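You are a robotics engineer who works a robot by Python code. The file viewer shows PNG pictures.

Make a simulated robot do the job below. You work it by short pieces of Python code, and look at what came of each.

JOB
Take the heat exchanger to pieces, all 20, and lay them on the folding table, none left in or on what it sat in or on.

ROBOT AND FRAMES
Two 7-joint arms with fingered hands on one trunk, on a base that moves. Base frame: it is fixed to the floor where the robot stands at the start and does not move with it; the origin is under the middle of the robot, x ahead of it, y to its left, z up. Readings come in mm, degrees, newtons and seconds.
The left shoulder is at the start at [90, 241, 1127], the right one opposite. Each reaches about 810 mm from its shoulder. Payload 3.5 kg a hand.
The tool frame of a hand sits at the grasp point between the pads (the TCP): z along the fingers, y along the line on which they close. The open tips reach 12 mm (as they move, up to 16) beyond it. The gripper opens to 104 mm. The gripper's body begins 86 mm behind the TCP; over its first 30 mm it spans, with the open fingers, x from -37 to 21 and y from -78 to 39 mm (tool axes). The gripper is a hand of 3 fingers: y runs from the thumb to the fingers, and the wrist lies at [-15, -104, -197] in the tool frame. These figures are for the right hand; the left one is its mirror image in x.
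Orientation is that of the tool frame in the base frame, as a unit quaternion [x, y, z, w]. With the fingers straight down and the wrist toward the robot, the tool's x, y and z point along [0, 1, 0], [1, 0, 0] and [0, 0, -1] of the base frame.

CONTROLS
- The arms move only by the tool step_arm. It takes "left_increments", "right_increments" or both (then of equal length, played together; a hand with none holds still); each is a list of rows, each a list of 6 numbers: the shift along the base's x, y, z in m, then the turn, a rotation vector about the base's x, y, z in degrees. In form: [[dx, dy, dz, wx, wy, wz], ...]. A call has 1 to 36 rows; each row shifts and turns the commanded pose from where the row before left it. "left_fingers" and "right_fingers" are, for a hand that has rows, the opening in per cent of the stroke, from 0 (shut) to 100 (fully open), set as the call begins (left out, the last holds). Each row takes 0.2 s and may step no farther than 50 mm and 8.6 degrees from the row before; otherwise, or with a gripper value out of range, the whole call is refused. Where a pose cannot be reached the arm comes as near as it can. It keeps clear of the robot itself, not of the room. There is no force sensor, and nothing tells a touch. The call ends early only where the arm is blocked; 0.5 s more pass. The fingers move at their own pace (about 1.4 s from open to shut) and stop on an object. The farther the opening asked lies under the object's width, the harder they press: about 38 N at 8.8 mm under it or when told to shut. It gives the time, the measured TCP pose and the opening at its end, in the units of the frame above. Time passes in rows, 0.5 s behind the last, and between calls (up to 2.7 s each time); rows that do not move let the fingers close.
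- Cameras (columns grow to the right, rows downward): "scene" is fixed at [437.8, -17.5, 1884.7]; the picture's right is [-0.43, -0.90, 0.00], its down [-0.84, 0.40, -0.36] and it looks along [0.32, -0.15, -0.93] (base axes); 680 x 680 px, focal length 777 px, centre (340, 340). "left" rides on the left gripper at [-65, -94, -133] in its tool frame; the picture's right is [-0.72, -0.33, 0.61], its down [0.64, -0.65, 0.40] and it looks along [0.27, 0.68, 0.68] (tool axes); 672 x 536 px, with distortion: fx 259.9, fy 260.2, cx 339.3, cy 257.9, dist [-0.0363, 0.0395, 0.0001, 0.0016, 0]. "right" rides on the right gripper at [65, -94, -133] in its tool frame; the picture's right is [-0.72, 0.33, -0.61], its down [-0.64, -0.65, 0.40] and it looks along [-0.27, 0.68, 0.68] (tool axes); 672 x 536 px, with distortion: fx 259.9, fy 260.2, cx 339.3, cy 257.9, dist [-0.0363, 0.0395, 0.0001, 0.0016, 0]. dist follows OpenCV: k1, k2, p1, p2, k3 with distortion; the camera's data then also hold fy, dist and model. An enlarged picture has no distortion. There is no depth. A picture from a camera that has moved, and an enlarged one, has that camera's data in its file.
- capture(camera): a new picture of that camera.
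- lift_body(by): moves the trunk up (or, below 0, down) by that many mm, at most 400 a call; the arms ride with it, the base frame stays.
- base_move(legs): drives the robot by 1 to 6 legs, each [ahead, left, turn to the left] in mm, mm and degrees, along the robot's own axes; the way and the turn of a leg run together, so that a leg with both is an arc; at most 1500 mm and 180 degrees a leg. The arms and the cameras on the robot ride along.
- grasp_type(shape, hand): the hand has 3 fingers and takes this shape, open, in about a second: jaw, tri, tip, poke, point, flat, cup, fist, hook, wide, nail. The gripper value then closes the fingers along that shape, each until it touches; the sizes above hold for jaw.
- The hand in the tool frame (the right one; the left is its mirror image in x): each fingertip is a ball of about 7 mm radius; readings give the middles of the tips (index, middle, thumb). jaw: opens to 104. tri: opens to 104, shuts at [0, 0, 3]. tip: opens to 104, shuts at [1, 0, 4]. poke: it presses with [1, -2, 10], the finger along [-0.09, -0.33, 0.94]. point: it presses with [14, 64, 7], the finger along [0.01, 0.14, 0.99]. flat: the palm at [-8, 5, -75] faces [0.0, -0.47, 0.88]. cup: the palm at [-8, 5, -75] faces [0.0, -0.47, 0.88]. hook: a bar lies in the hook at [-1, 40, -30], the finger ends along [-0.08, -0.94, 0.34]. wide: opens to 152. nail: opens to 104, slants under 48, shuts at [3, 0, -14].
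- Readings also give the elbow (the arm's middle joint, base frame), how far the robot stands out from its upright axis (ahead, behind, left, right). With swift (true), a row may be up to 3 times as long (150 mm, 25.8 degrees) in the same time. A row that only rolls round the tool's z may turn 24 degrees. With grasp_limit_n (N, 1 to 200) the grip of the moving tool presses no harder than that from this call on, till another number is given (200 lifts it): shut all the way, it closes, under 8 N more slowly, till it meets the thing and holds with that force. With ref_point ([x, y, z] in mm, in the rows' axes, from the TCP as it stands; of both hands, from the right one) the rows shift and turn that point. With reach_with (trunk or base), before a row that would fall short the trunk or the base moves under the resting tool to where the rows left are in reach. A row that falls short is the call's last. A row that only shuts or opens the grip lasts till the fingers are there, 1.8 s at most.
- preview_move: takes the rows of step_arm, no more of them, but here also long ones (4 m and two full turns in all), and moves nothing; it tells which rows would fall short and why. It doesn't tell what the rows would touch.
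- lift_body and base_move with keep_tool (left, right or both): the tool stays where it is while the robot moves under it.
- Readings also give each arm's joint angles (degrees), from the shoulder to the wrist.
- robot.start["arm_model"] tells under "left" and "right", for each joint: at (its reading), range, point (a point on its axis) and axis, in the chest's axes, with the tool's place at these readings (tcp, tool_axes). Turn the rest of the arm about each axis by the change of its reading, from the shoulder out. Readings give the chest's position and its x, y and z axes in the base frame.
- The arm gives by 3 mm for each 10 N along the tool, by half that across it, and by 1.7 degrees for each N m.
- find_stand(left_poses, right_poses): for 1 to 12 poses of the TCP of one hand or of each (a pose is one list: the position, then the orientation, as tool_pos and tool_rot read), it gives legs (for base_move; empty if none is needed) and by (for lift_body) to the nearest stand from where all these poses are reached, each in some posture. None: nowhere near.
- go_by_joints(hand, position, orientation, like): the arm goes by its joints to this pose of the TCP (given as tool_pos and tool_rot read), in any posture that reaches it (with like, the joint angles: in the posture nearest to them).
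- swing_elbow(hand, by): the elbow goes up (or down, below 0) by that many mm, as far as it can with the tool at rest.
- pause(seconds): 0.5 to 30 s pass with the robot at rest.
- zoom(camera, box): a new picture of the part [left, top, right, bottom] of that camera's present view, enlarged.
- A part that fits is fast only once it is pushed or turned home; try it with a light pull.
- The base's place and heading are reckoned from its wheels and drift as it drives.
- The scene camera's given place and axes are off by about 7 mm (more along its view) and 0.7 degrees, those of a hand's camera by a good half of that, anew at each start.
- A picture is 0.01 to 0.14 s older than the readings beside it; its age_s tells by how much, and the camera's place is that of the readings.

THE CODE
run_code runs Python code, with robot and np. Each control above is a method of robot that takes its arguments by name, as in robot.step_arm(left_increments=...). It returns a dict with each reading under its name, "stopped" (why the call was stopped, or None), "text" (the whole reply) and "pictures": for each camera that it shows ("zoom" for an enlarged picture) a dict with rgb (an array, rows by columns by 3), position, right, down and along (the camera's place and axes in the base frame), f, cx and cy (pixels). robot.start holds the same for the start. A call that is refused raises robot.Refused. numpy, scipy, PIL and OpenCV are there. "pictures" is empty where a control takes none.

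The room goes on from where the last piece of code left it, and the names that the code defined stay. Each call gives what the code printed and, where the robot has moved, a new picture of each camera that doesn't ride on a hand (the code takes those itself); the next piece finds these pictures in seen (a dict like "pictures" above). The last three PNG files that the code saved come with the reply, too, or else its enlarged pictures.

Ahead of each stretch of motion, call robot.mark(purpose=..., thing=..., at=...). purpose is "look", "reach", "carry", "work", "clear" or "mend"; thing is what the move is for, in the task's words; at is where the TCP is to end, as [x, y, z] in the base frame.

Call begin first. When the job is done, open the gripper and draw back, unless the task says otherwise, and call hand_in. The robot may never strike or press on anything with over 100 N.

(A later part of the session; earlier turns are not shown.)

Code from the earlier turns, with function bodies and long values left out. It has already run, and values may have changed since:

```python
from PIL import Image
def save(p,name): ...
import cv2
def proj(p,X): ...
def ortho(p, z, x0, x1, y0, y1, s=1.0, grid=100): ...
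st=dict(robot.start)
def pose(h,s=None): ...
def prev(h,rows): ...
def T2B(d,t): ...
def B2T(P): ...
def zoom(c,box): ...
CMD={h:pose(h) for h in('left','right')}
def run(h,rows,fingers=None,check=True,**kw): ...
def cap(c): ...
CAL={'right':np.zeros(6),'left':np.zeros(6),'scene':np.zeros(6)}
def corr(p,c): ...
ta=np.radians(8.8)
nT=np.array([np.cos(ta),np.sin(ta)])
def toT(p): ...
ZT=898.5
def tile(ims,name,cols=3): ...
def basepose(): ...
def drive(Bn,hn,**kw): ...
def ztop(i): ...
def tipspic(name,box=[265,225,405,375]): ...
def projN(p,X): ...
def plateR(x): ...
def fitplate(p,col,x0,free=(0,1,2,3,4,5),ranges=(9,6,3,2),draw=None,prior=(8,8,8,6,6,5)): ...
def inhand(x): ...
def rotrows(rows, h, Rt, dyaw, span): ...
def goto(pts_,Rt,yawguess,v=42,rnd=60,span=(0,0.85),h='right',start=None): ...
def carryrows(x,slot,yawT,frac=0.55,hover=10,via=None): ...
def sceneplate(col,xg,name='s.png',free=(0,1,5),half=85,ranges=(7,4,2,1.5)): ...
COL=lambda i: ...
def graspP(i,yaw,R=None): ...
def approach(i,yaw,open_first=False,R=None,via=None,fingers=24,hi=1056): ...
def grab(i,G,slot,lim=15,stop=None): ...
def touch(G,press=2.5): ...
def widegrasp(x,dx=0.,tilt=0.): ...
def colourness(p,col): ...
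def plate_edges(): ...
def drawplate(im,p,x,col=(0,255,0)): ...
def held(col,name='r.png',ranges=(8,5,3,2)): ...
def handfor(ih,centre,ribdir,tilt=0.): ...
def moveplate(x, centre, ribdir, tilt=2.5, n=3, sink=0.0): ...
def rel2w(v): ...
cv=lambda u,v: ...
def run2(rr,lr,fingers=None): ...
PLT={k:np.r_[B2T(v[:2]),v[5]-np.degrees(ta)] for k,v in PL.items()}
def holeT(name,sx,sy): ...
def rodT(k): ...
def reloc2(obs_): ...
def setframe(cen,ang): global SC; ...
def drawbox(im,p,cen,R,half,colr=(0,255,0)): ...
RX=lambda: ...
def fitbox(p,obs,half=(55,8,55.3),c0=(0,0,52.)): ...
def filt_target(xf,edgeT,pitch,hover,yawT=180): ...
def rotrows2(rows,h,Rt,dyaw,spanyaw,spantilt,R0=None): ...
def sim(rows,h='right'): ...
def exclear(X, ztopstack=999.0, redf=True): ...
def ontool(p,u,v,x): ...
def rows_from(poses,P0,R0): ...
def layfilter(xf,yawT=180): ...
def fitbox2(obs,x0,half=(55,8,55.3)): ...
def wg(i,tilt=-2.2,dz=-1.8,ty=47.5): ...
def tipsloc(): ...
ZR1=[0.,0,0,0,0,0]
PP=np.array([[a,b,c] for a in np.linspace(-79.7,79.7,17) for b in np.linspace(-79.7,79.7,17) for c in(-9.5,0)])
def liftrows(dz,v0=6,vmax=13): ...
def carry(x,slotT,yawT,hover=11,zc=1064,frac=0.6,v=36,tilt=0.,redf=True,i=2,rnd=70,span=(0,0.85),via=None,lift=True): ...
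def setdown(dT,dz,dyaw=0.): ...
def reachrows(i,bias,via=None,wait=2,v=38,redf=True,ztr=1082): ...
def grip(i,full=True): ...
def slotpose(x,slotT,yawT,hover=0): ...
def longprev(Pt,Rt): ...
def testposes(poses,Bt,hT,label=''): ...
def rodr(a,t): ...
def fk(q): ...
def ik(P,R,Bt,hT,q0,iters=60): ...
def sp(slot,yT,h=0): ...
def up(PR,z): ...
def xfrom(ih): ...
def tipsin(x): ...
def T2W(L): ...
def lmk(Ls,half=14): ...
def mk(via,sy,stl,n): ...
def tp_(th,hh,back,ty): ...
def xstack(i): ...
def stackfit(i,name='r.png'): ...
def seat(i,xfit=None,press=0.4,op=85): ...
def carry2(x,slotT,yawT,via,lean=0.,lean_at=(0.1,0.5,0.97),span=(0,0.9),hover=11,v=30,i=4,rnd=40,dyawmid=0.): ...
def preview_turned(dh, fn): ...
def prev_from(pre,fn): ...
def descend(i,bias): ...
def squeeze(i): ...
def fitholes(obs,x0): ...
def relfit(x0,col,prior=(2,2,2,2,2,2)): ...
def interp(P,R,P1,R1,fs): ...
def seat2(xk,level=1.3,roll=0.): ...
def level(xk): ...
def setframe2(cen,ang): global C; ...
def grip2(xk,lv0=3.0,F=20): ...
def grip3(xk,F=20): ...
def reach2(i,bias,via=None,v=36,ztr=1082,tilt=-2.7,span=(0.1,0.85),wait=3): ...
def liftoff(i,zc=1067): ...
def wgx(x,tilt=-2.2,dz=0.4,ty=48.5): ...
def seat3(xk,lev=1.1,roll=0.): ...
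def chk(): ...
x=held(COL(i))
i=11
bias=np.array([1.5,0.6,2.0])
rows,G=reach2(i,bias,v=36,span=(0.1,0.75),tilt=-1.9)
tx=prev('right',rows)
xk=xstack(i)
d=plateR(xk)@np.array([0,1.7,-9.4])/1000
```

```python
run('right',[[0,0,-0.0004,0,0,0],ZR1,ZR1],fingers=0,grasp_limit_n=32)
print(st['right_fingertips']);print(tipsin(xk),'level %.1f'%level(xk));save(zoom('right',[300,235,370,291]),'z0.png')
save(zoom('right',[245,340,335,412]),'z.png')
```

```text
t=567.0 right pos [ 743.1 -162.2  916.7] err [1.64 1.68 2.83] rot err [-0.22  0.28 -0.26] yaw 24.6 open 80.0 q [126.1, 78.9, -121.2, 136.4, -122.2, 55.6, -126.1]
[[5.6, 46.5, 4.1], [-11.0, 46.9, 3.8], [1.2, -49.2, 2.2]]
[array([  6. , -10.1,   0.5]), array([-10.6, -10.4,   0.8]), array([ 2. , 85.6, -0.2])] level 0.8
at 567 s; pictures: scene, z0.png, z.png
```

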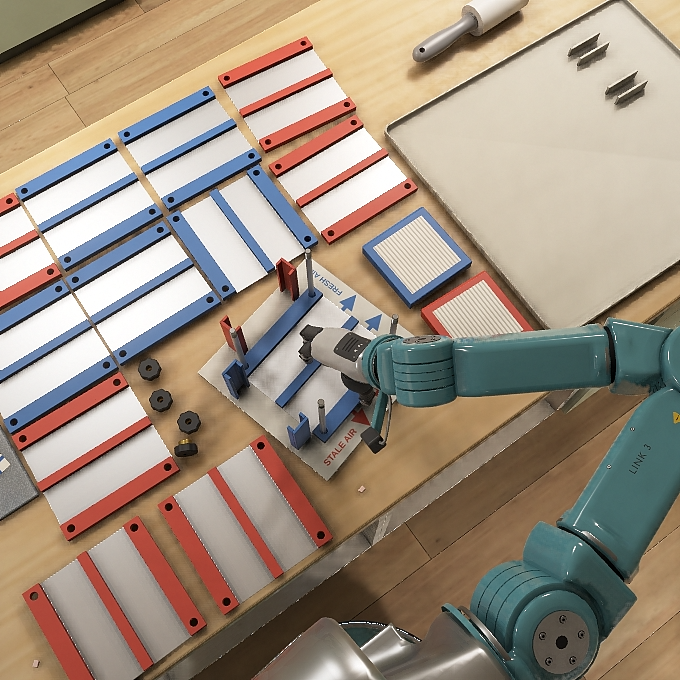

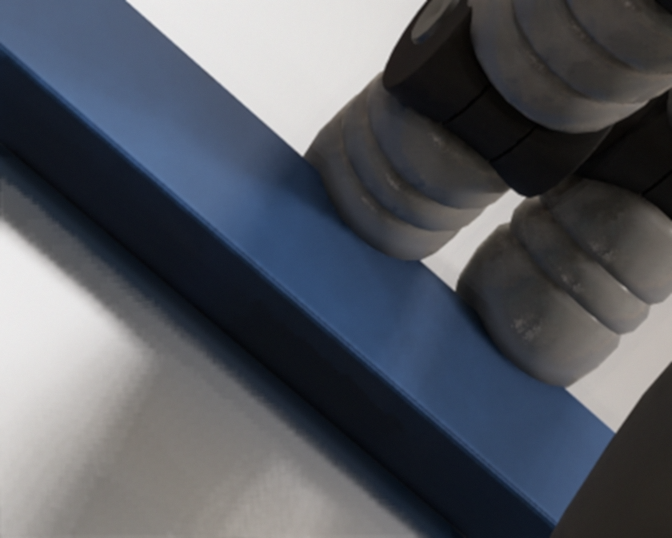

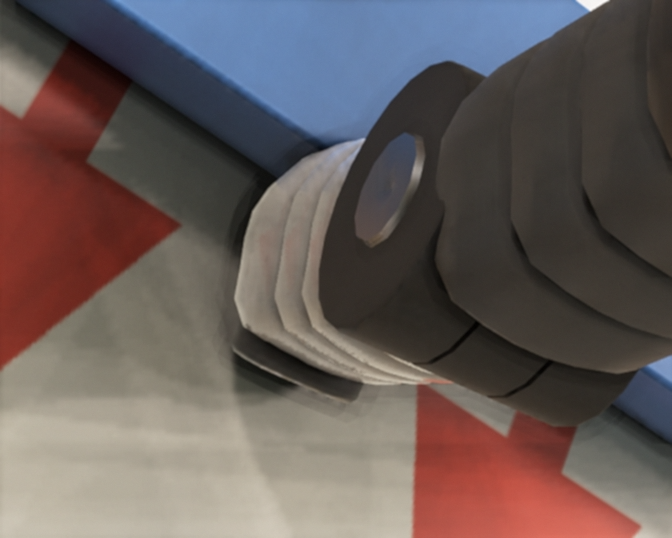

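```python
robot.mark(purpose='carry',thing='heat exchanger plate 12',at=[float(a) for a in np.r_[T2B(52,535),912]])
P0g=pose('right')[0].copy();R0g=pose('right')[1].copy()
Image.open('z.png').save('zt0.png')
dzs=[2,3,4,7,9,5]
run('right',[[0.0003*d/30,0.0003*d/30,d/1000,0,0,0] for d in dzs])
x=chk()
save(zoom('right',[245,340,335,412]),'zt.png');tile([np.asarray(Image.open('zt0.png')),np.asarray(Image.open('zt.png'))],'zt.png',2)
```

```text
t=568.6 right pos [ 742.7 -163.2  946.2] err [0.94 0.38 2.33] rot err [ 0.07  0.09 -0.16] yaw 24.6 open 80.1 q [129.4, 79.6, -117.6, 136.6, -115.6, 59.1, -129.2]
[[5.6, 46.5, 4.1], [-11.0, 46.9, 3.8], [1.2, -49.2, 2.2]] [-0.4 -1.  29.5] [ 0.29 -0.19  0.1 ]
plate [ 778.86 -149.73  940.22    1.18   -0.85  114.89] inl (62, 78) in tool [-2.54 38.29  7.21] tilt(tool) [-1.26  0.73] dyaw 0.7 open 80.1
from rods [ 2.22 -2.02]
at 569 s; pictures: scene, z.png, r.png, zt.png
```

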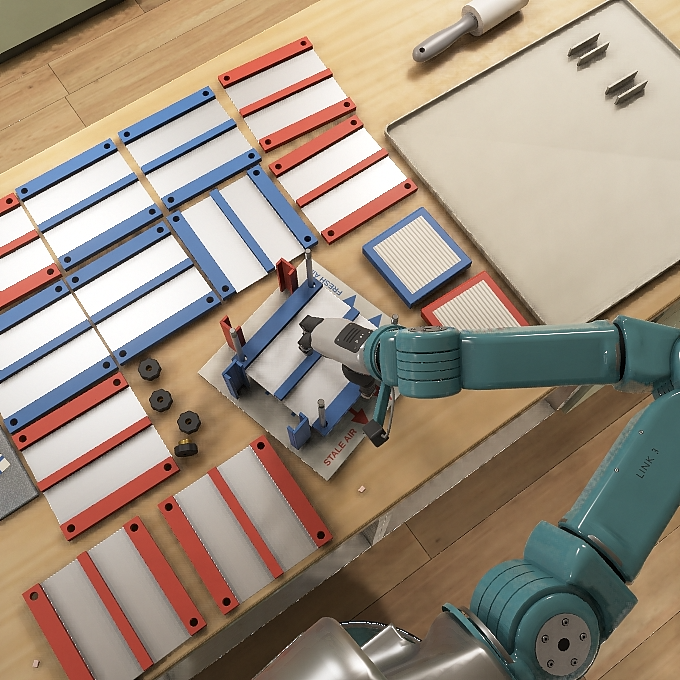

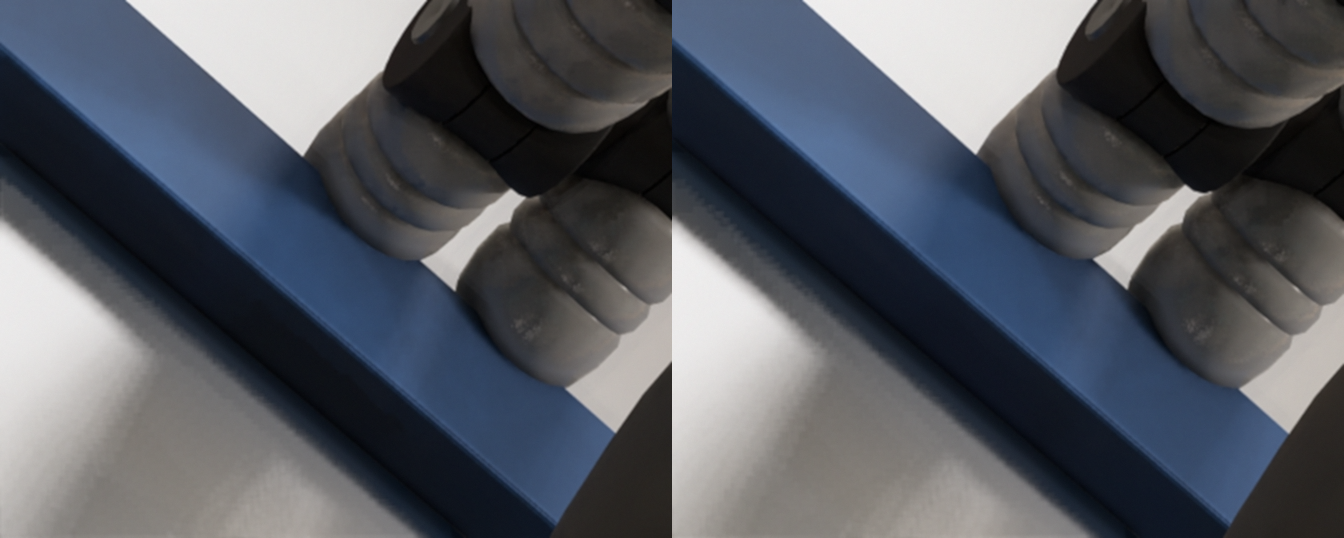

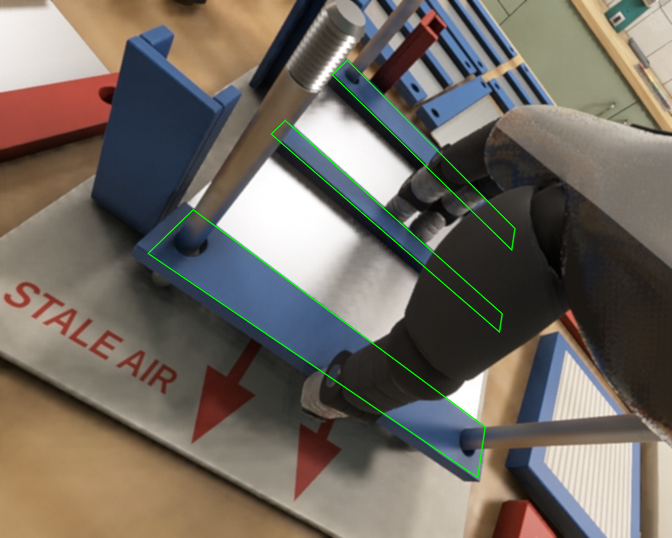

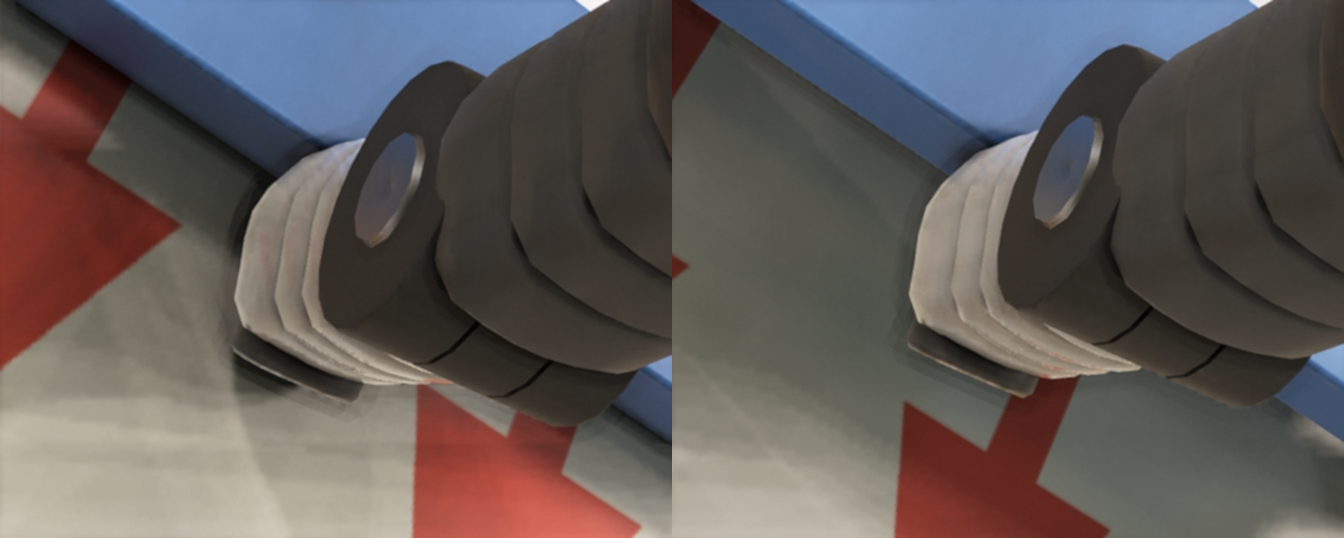

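```python
dzs=[5,9]+[12]*8+[8,4];print(sum(dzs))
rows=[[0,0,d/1000,0,0,0] for d in dzs]
for k in range(4): rows[k][1]=0.0003
run('right',rows)
x=chk()
save(zoom('right',[245,340,335,412]),'zt.png');tile([np.asarray(Image.open('zt0.png')),np.asarray(Image.open('zt.png'))],'zt.png',2)
```

```text
122
t=571.3 right pos [ 744.  -162.5 1067.5] err [ 2.24 -0.12  1.63] rot err [ 0.07  0.09 -0.16] yaw 24.6 open 80.1 q [146.4, 75.1, -110.0, 129.6, -91.6, 71.8, -137.5]
[[5.6, 46.5, 4.1], [-11.0, 46.9, 3.8], [1.2, -49.2, 2.2]] [  0.9  -0.3 150.8] [ 0.29 -0.19  0.1 ]
plate [ 775.71 -148.13 1065.44    0.74    0.13  114.34] inl (80, 101) in tool [ 0.12 34.73  3.18] tilt(tool) [-0.19  0.73] dyaw 0.2 open 80.1
from rods [-0.93 -0.42]
at 571 s; pictures: scene, z.png, r.png, zt.png
```

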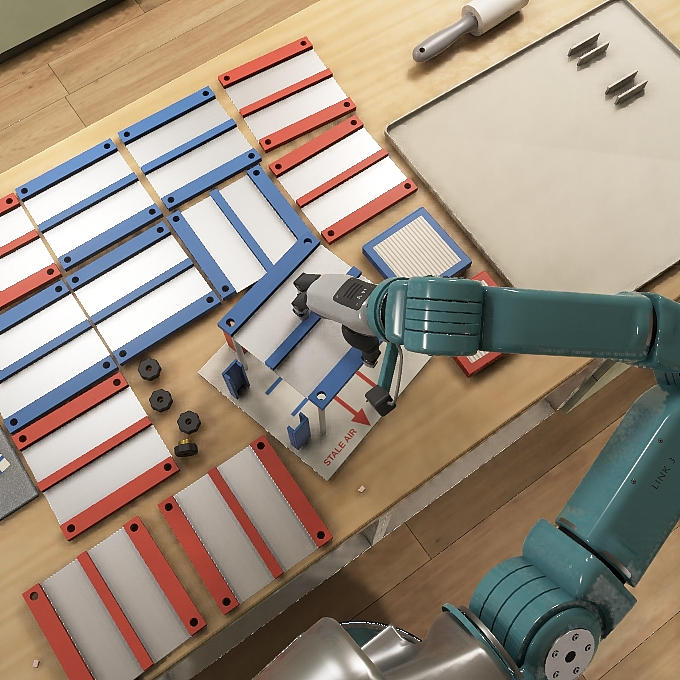

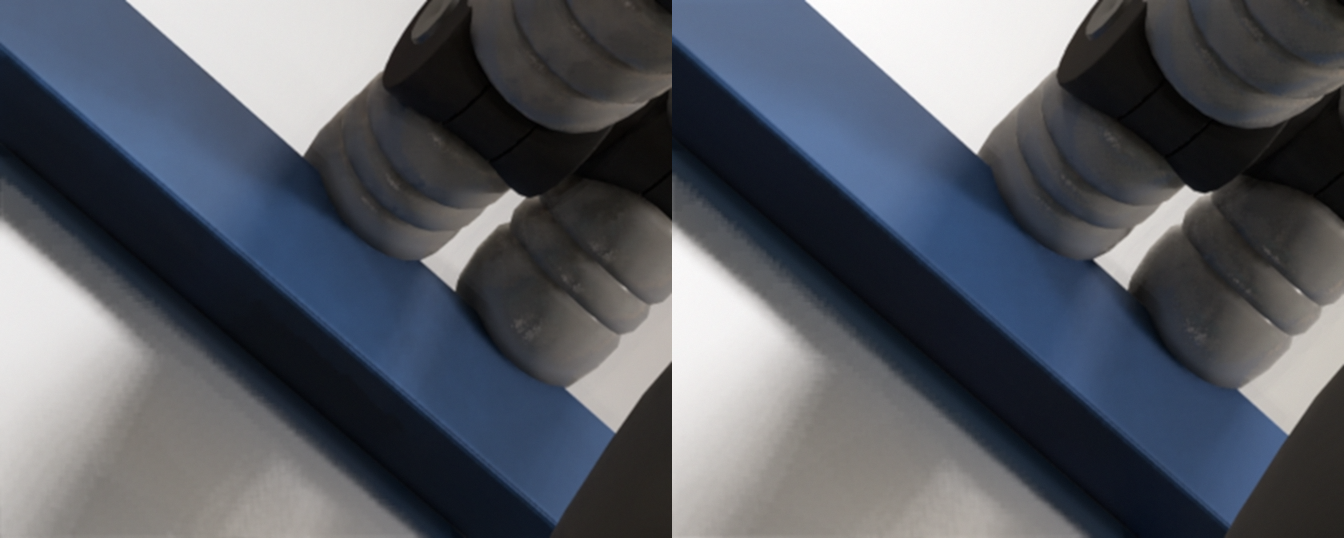

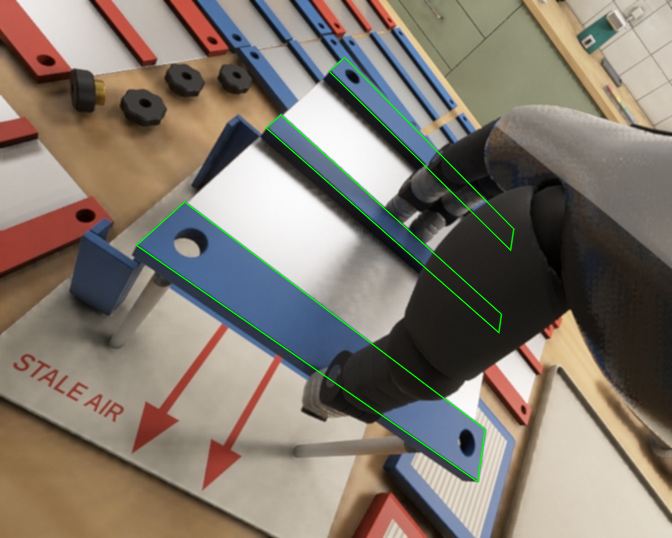

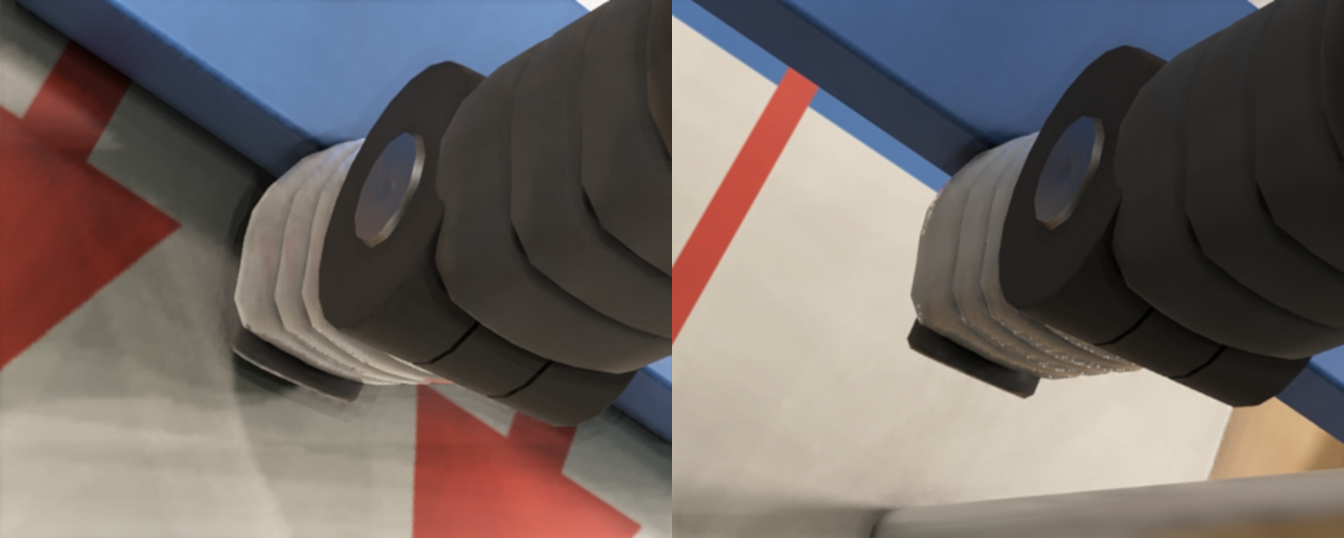

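```python
BIAS=np.array([2.0,0.3,1.5])
for slot,yT in [((170,532),0),((172,540),90),((170,532),20)]:
    rows,cl,Pt=carry2(x,slot,yT,via=[(200,215,1066),(176,480,975)],span=(0.03,0.85),rnd=50,v=29,i=i,hover=14)
    print(slot,yT,len(rows),cl.min(),Pt);print(prev('right',rows)[:700])
l=cap('left');save(l,'l.png')
```

```text
(170, 532) 0 22 14.0 [615.98 385.23 922.67]
right hand would fall short: row 18, 19, 20, 21, 22 (row 18: joint 2 at its end (1 is at the shoulder); short by 15.0 mm and 0.0 degrees; no clear posture reaches the last pose from here; it does with the base 0.0 mm ahead and 100.0 to the left; it does with the tool turned by [30.0, 4.0, 1.0] degrees about the base axes; with reach_with the robot looks for a place from which the rows are in reach)
right fingertips at the last pose, as now bent (base frame): [[662.0, 398.0, 921.0], [666.0, 382.0, 921.0], [569.0, 379.0, 920.0]]
(172, 540) 90 21 14.0 [656.28 364.02 922.67]
right hand would fall short: row 16, 17, 18 (row 16: joint 7 at its end (1 is at the shoulder); short by 19.0 mm and 3.0 degrees; another posture of the arm reaches the last pose; with reach_with the robot looks for a place from which the rows are in reach)
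right fingertips at the last pose, as now bent (base frame): [[645.0, 410.0, 921.0], [662.0, 413.0, 922.0], [664.0, 317.0, 920.0]]
(170, 532) 20 22 14.0 [619.78 373.75 922.67]
right hand would fall short: row 20, 21, 22 (row 20: joint 2 at its end (1 is at the shoulder); short by 16.0 mm and 0.0 degrees; no clear posture reaches the last pose from here; it does with the base 71.0 mm ahead and 71.0 to the left; it does with the tool turned by [13.0, 7.0, 0.0] degrees about the base axes; with reach_with the robot looks for a place from which the rows are in reach)
right fingertips at the last pose, as now bent (base frame): [[659.0, 401.0, 922.0], [668.0, 386.0, 922.0], [578.0, 351.0, 920.0]]
at 571 s; pictures: scene, l.png
```

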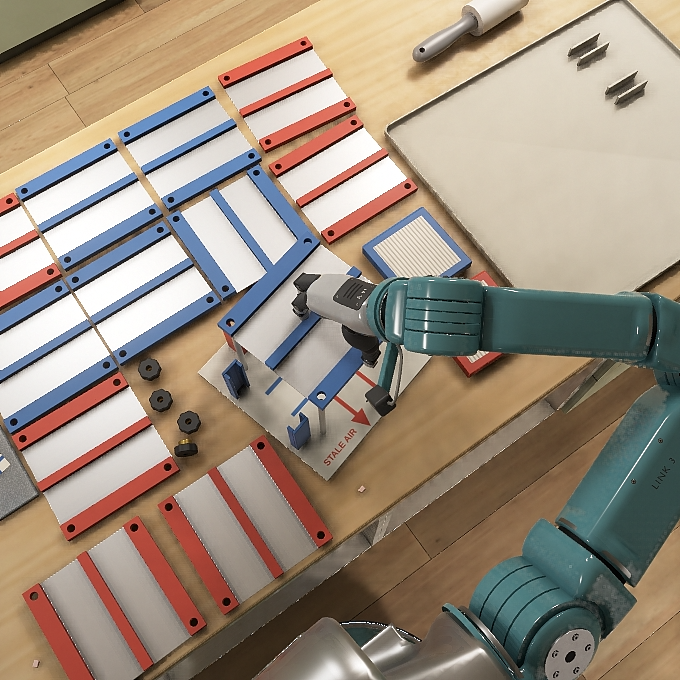

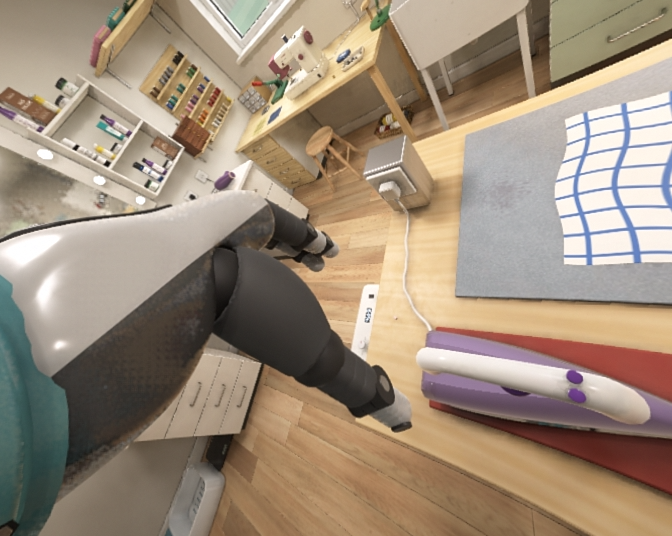

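```python
for dh in (18,25):
    tx,cl=preview_turned(dh,lambda xx:carry2(xx,(170,532),0,via=[(B2T(xx[:2])[0]-20,B2T(xx[:2])[1]+60,1066),(176,490,975)],span=(0.03,0.85),rnd=40,v=29,i=i,hover=14))
    print(dh,cl);print(tx[:500])
print(basepose(),st.get('stands out'),[k for k in st.keys()])
```

```text
plate then at [268.78 145.4 ]
18 [ 14.  26.  52.  69.  85. 106. 131. 156. 182. 208. 234. 257. 275. 292. 309. 325. 333.]
every row is in reach
right fingertips at the last pose, as now bent (base frame): [[755.0, 255.0, 921.0], [753.0, 238.0, 922.0], [660.0, 265.0, 920.0]]
plate then at [275.77 212.61]
25 [ 46.  73.  90. 111. 133. 158. 184. 212. 238. 264. 282. 296. 309. 325. 333.]
every row is in reach
right fingertips at the last pose, as now bent (base frame): [[778.0, 192.0, 921.0], [774.0, 175.0, 922.0], [685.0, 214.0, 920.0]]
(array([252.8,  33.1]), 9.6) [524.0, 240.0, 652.0, 593.0] ['stopped', 'text', 'clock', 'left_tool_pos', 'left_tool_rot', 'left_opening', 'left_shape', 'left_fingertips', 'left_joint angles', 'left_elbow', 'right_tool_pos', 'right_tool_rot', 'right_opening', 'right_shape', 'right_fingertips', 'right_joint angles', 'right_elbow', 'trunk travel left (down, up)', 'robot x, y, heading', 'stands out', 'chest position', 'chest axes', 'pictures', 'arm_model', "right joints allow a turn about the tool's z of", 'taken', "left joints allow a turn about the tool's z of"]
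at 571 s; pictures: scene
```

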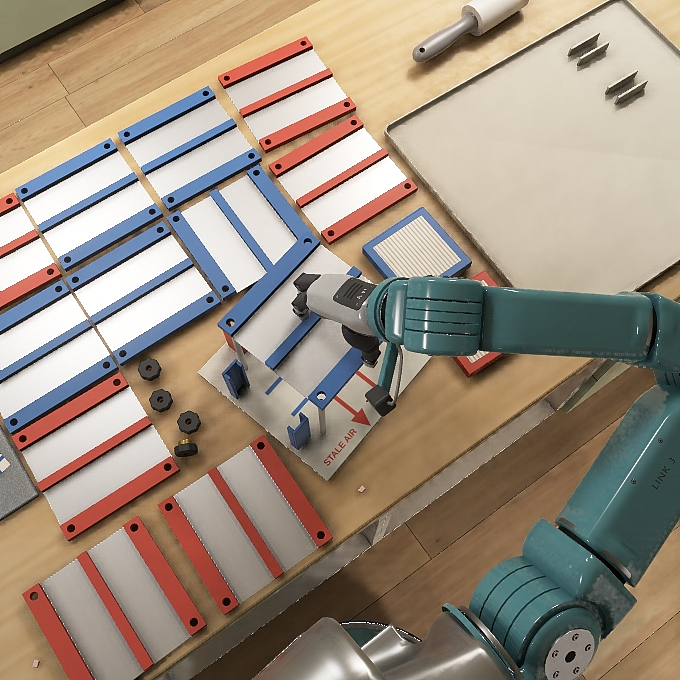

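```python
ih12=inhand(x);B0,h0=basepose()
res=drive(B0,h0+25);print(res['stopped'])
x=chk();print(B2T(x[:2]))
```

```text
t 573.1 base [250.4, 31.4, 35.0] T [-279.78  234.82] R err [ 4.56 -2.95  2.03] L err [ 2.05 -3.38  0.5 ]
None
[[5.6, 46.5, 4.1], [-11.0, 46.9, 3.8], [1.2, -49.2, 2.2]] [ 37.4 223.8 151.2] [ 0.28 -0.11 24.7 ]
plate [ 804.43   89.56 1064.25    0.63    0.29  139.21] inl (80, 99) in tool [ 0.42 36.66  4.81] tilt(tool) [-0.28  0.64] dyaw 0.4 open 80.2
from rods [ 27.79 237.27]
[276.83 212.16]
at 573 s; pictures: scene, z.png, r.png
```

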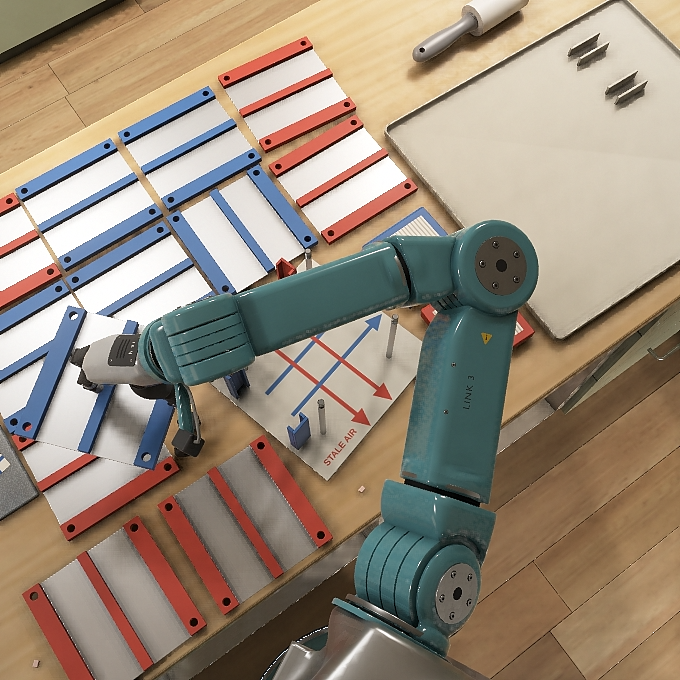

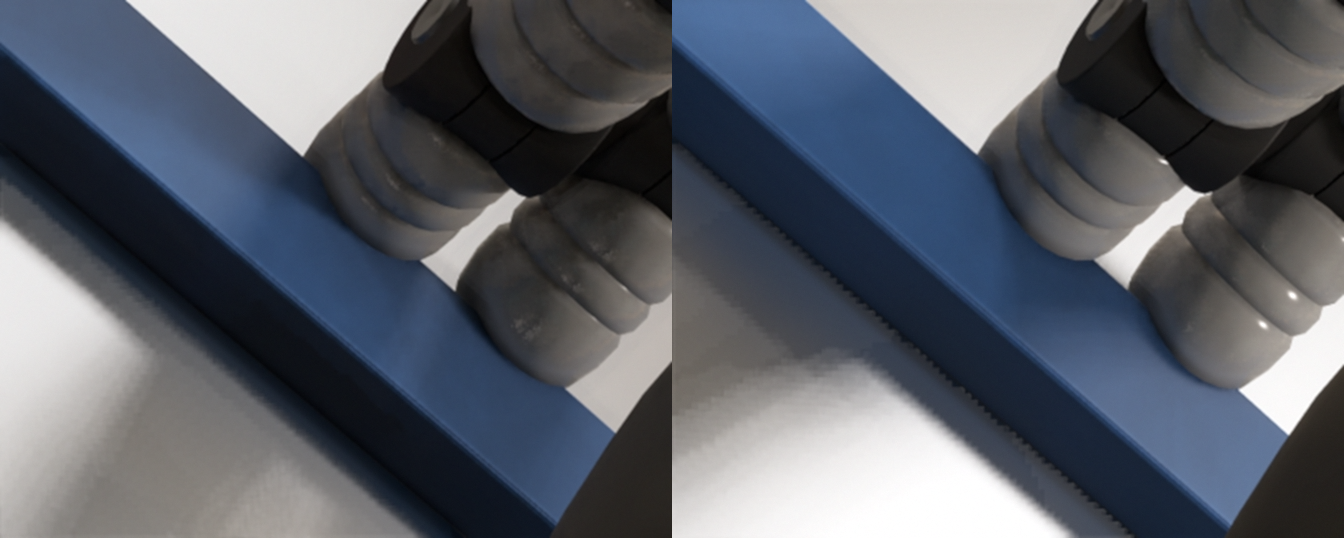

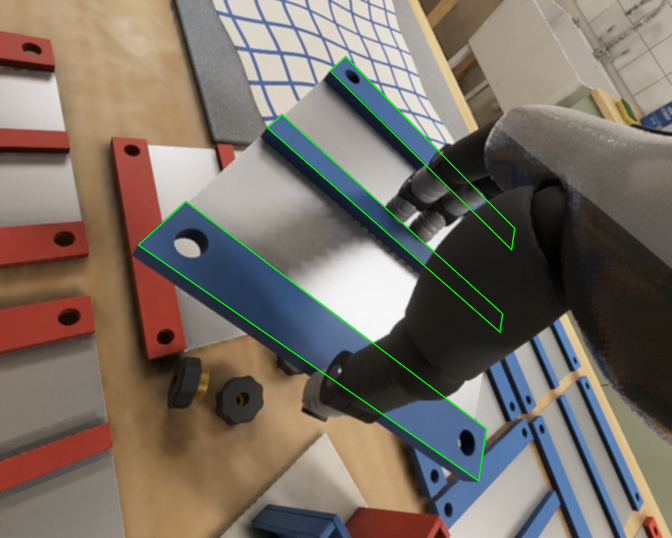

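```python
r=corr(cap('right'),CAL['right']);l=corr(cap('left'),CAL['left']) if 'left' in CAL else cap('left')
z_=corr(zoom('right',[0,0,330,264]),CAL['right'])
a=ortho(toT(z_),908,-20,340,180,700,s=1.6,grid=50)
b=ortho(toT(l),900,-20,340,300,820,s=1.6,grid=50)
Image.fromarray(np.vstack([a,b])).save('r.png');save(l,'l.png')
xs_=sceneplate(COL(i),np.r_[x[:3],0,0,x[5]],name=None,ranges=(10,6,3,2))
```

```text
scene: T [276.35 218.56] z 1064.3 rot 40.8 (71, 97)
at 573 s; pictures: r.png, l.png
```

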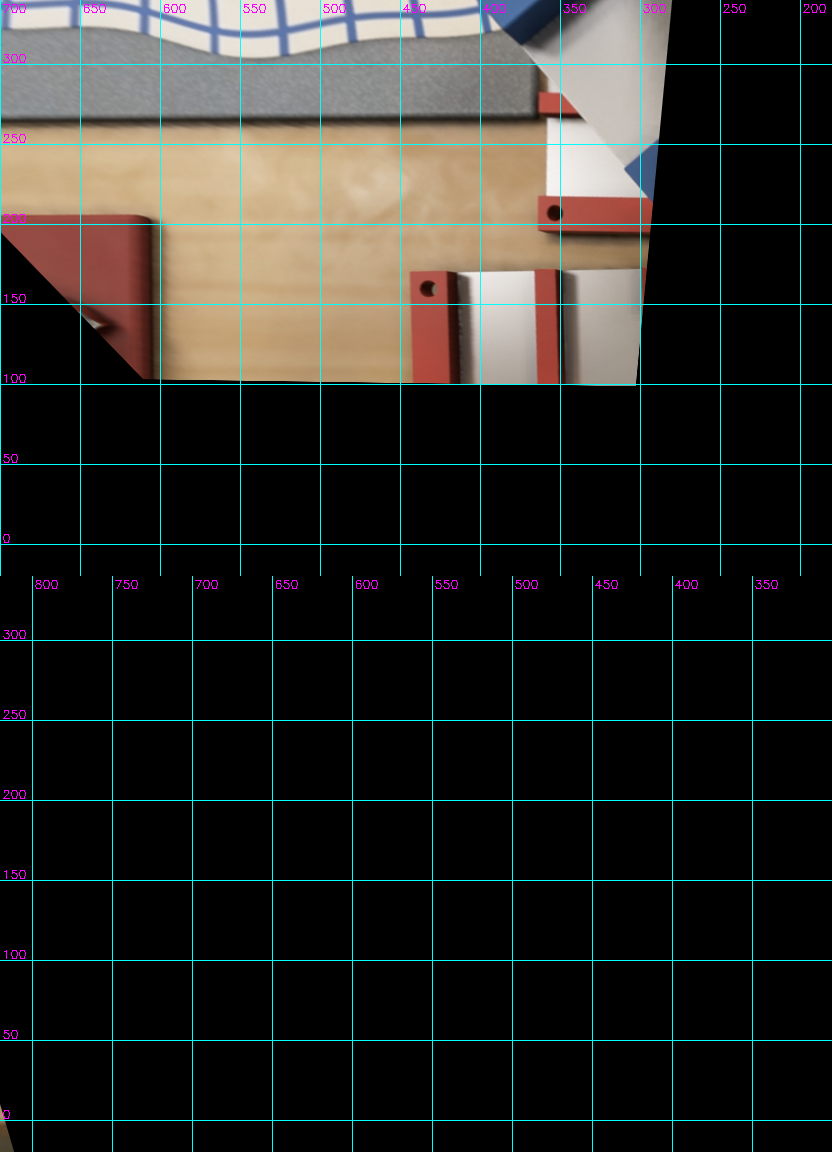

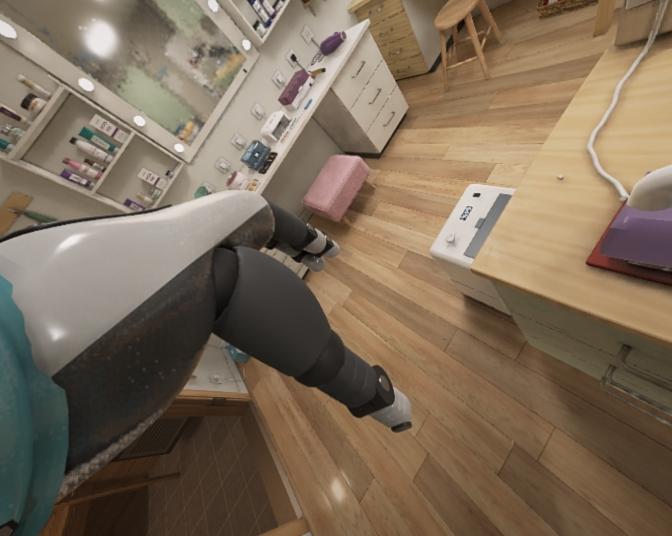

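```python
BIAS=np.array([4.0,-2.5,1.7])
rows,cl,Pt=carry2(x,(172,527),0,via=[(250,290,1060),(175,521,972)],span=(0.03,0.8),rnd=35,v=29,i=i,hover=17)
ih=inhand(x)
def boxcl(X):
    L=np.array([np.r_[B2T(p_[:2]),p_[2]] for p_ in X]);d=[]
    for lo,hi in [((8,275,890),(174,439,918)),((262,365,890),(700,900,918)),((50,616,890),(207,900,912)),((190,200,890),(356,366,909))]:
        d.append(np.linalg.norm(np.maximum(np.maximum(np.array(lo)-L,L-np.array(hi)),0),axis=1).min())
    return min(d)
c2=[boxcl(P_+BIAS+(ih[0]+PP@ih[1].T)@R_.T) for P_,R_ in sim(rows)];tx=prev('right',rows)
print(len(rows),cl.min(),np.round(c2),tx[:80],np.round(np.array(rows)[:,5],1))
if min(c2)>6 and 'every row' in tx:
    run('right',rows)
    print(st['right_fingertips'])
    x=held(COL(i));print(B2T(x[:2]),x[2],x[5]-np.degrees(ta))
    save(cap('right'),'z.png')
```

```text
15 46.0 [138. 135. 134. 130. 123. 113. 103.  94.  84.  74.  64.  55.  37.  12.   8.] every row is in reach
right fingertips at the last pose, as now bent (base frame [-2.  -3.6 -3.6 -3.6 -3.6 -3.6 -3.6 -3.6 -3.6 -3.6 -3.6 -3.6  0.   0.   0. ]
t=576.5 right pos [617.7 380.1 929.3] err [ 2.95 -2.87  2.17] rot err [ 0.06  0.02 -0.52] yaw 8.2 open 80.1 q [110.5, -10.0, -100.4, 83.6, -112.3, 99.2, -60.3]
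[[5.6, 46.5, 4.1], [-11.0, 46.9, 3.8], [0.2, -47.9, 2.6]]
plate [652.94 387.02 926.69  -0.08   0.17  97.74] inl (98, 121) in tool [ 2.37 35.75  3.53] tilt(tool) [ 0.18 -0.06] dyaw 0.4 open 80.1
[170.   528.43] 926.6937348727098 89.41827120932003
at 577 s; pictures: scene, r.png, z.png
```

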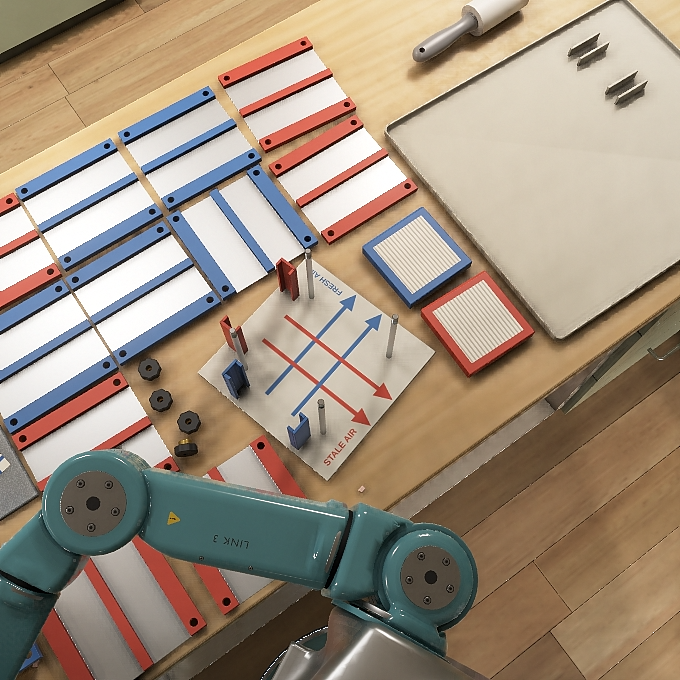

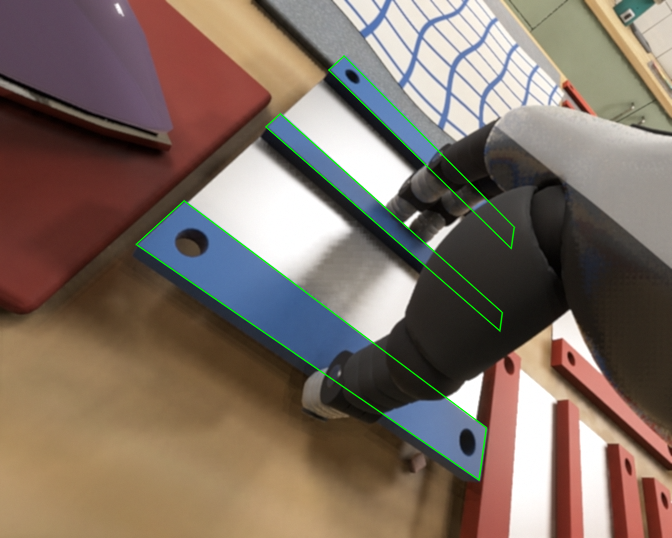

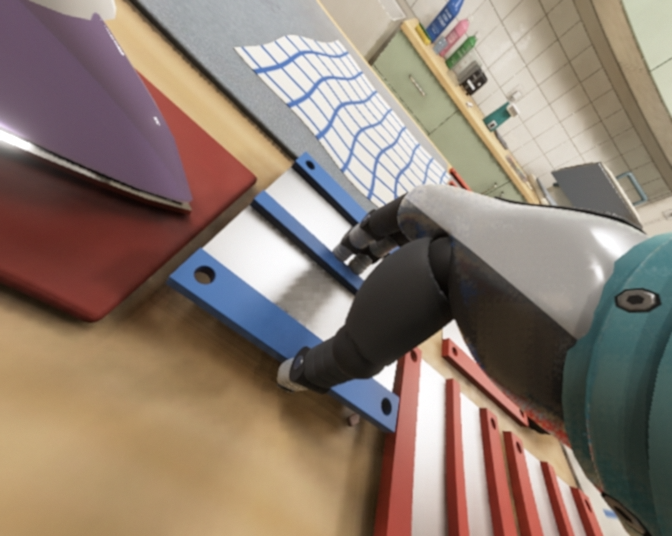

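```python
z_=corr(zoom('right',[60,130,460,450]),CAL['right']);im=np.asarray(z_['rgb']).astype(np.uint8).copy()
Rp=plateR(x)
for zz,col in [(ZT,(0,255,0)),(915,(255,255,0))]:
    pts=np.array([proj(z_,np.r_[(x[:3]+Rp@np.array([a,b,0]))[:2],zz]) for a,b in [(-80,-80),(-80,130),(-80,80),(80,80),(80,130),(80,-80)]]).astype(np.int32)
    cv2.polylines(im,[pts],True,col,1)
Image.fromarray(cv2.resize(im,None,fx=1.7,fy=1.7,interpolation=cv2.INTER_CUBIC)).save('r.png')
```

```text
at 577 s; pictures: r.png
```

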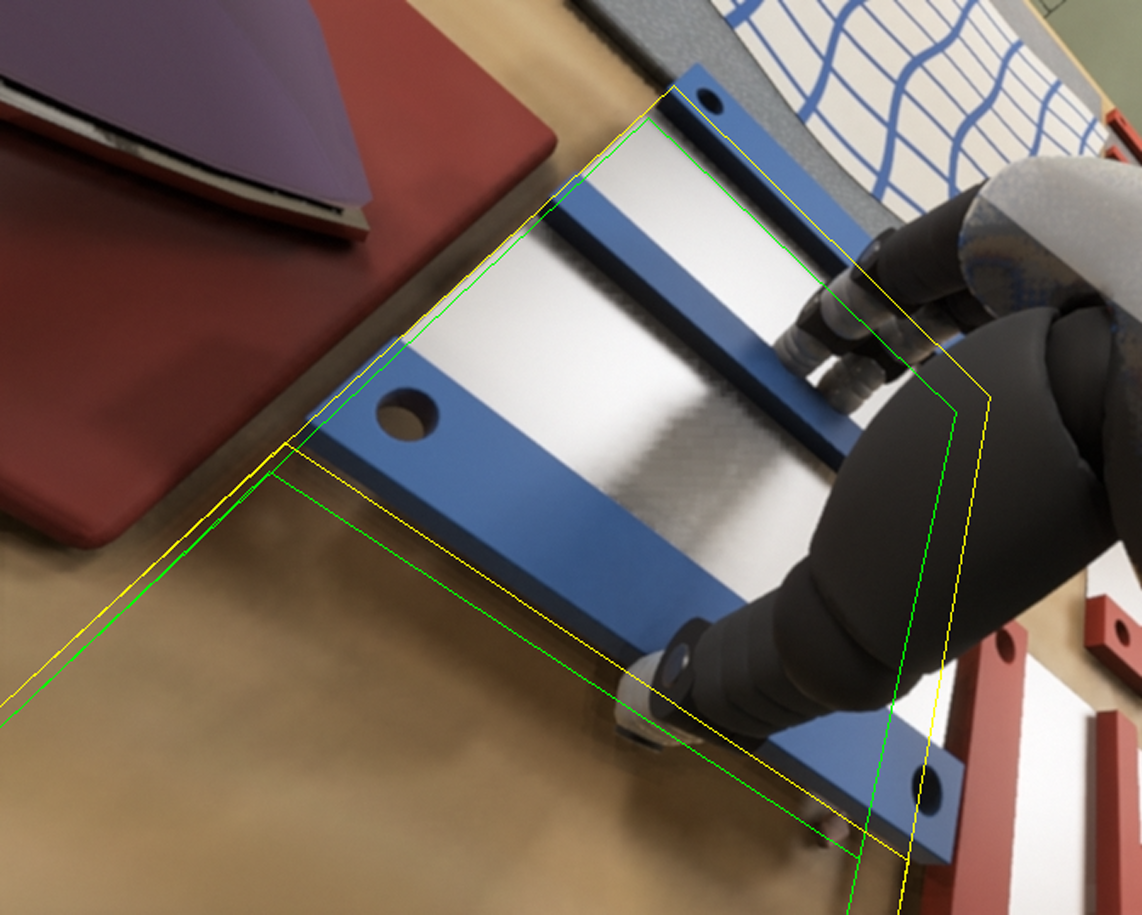

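```python
pc=corr(cap('right'),CAL['right'])
zc=corr(zoom('right',[335,405,375,437]),CAL['right']);im=np.asarray(zc['rgb']).astype(np.uint8).copy()
for d_,col in [(80,(255,0,0)),(90,(0,255,0)),(100,(0,0,255))]:
    pts=np.array([proj(zc,T2W(np.array([d_,t_,ZT]))) for t_ in np.arange(430,500,5)]).astype(np.int32);cv2.polylines(im,[pts],False,col,1)
zm=corr(zoom('right',[235,95,325,167]),CAL['right']);im2=np.asarray(zm['rgb']).astype(np.uint8).copy()
for d_,col in [(250,(255,0,0)),(260,(0,255,0)),(270,(0,0,255))]:
    pts=np.array([proj(zm,T2W(np.array([d_,t_,ZT]))) for t_ in np.arange(560,720,5)]).astype(np.int32);cv2.polylines(im2,[pts],False,col,1)
tile([im,im2],'r.png',2)
```

```text
at 577 s; pictures: r.png
```

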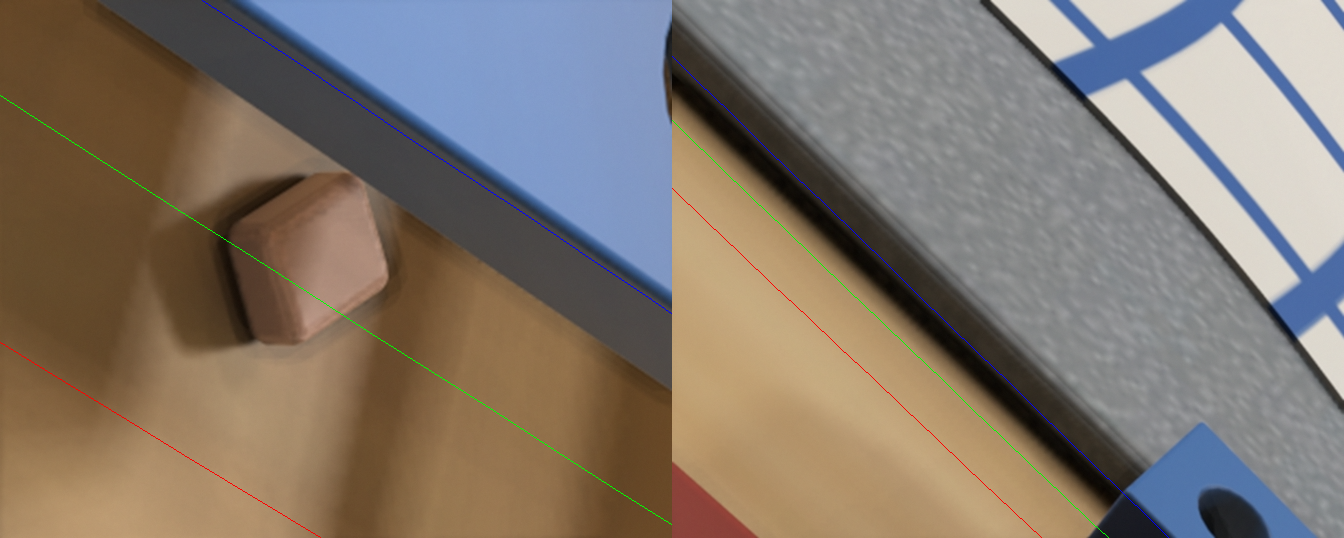

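```python
d=(9.5*nT)/1000
run('right',[[float(d[0]*.6),float(d[1]*.6),-0.003,0,0,0.2],[float(d[0]*.4),float(d[1]*.4),-0.005,0,0,0.2],[0,0,-0.0055,0,0,0],[0,0,-0.0035,0,0,0],ZR1])
print(st['right_fingertips'])
x=held(COL(i));print(B2T(x[:2]),x[2],x[5]-np.degrees(ta))
```

```text
t=577.9 right pos [627.1 382.  911.7] err [ 2.95 -2.35  1.57] rot err [ 0.06  0.02 -0.92] yaw 8.6 open 80.1 q [103.9, -8.8, -97.2, 82.7, -119.9, 101.8, -62.8]
[[5.6, 46.5, 4.1], [-11.0, 46.9, 3.8], [0.2, -47.9, 2.6]]
plate [661.97 386.7  908.6   -0.07   0.44  97.68] inl (96, 110) in tool [ 0.21 35.09  4.03] tilt(tool) [ 0.44 -0.01] dyaw 0.3 open 80.1
[178.89 526.79] 908.5959990604478 89.35540549006092
at 578 s; pictures: scene, r.png
```

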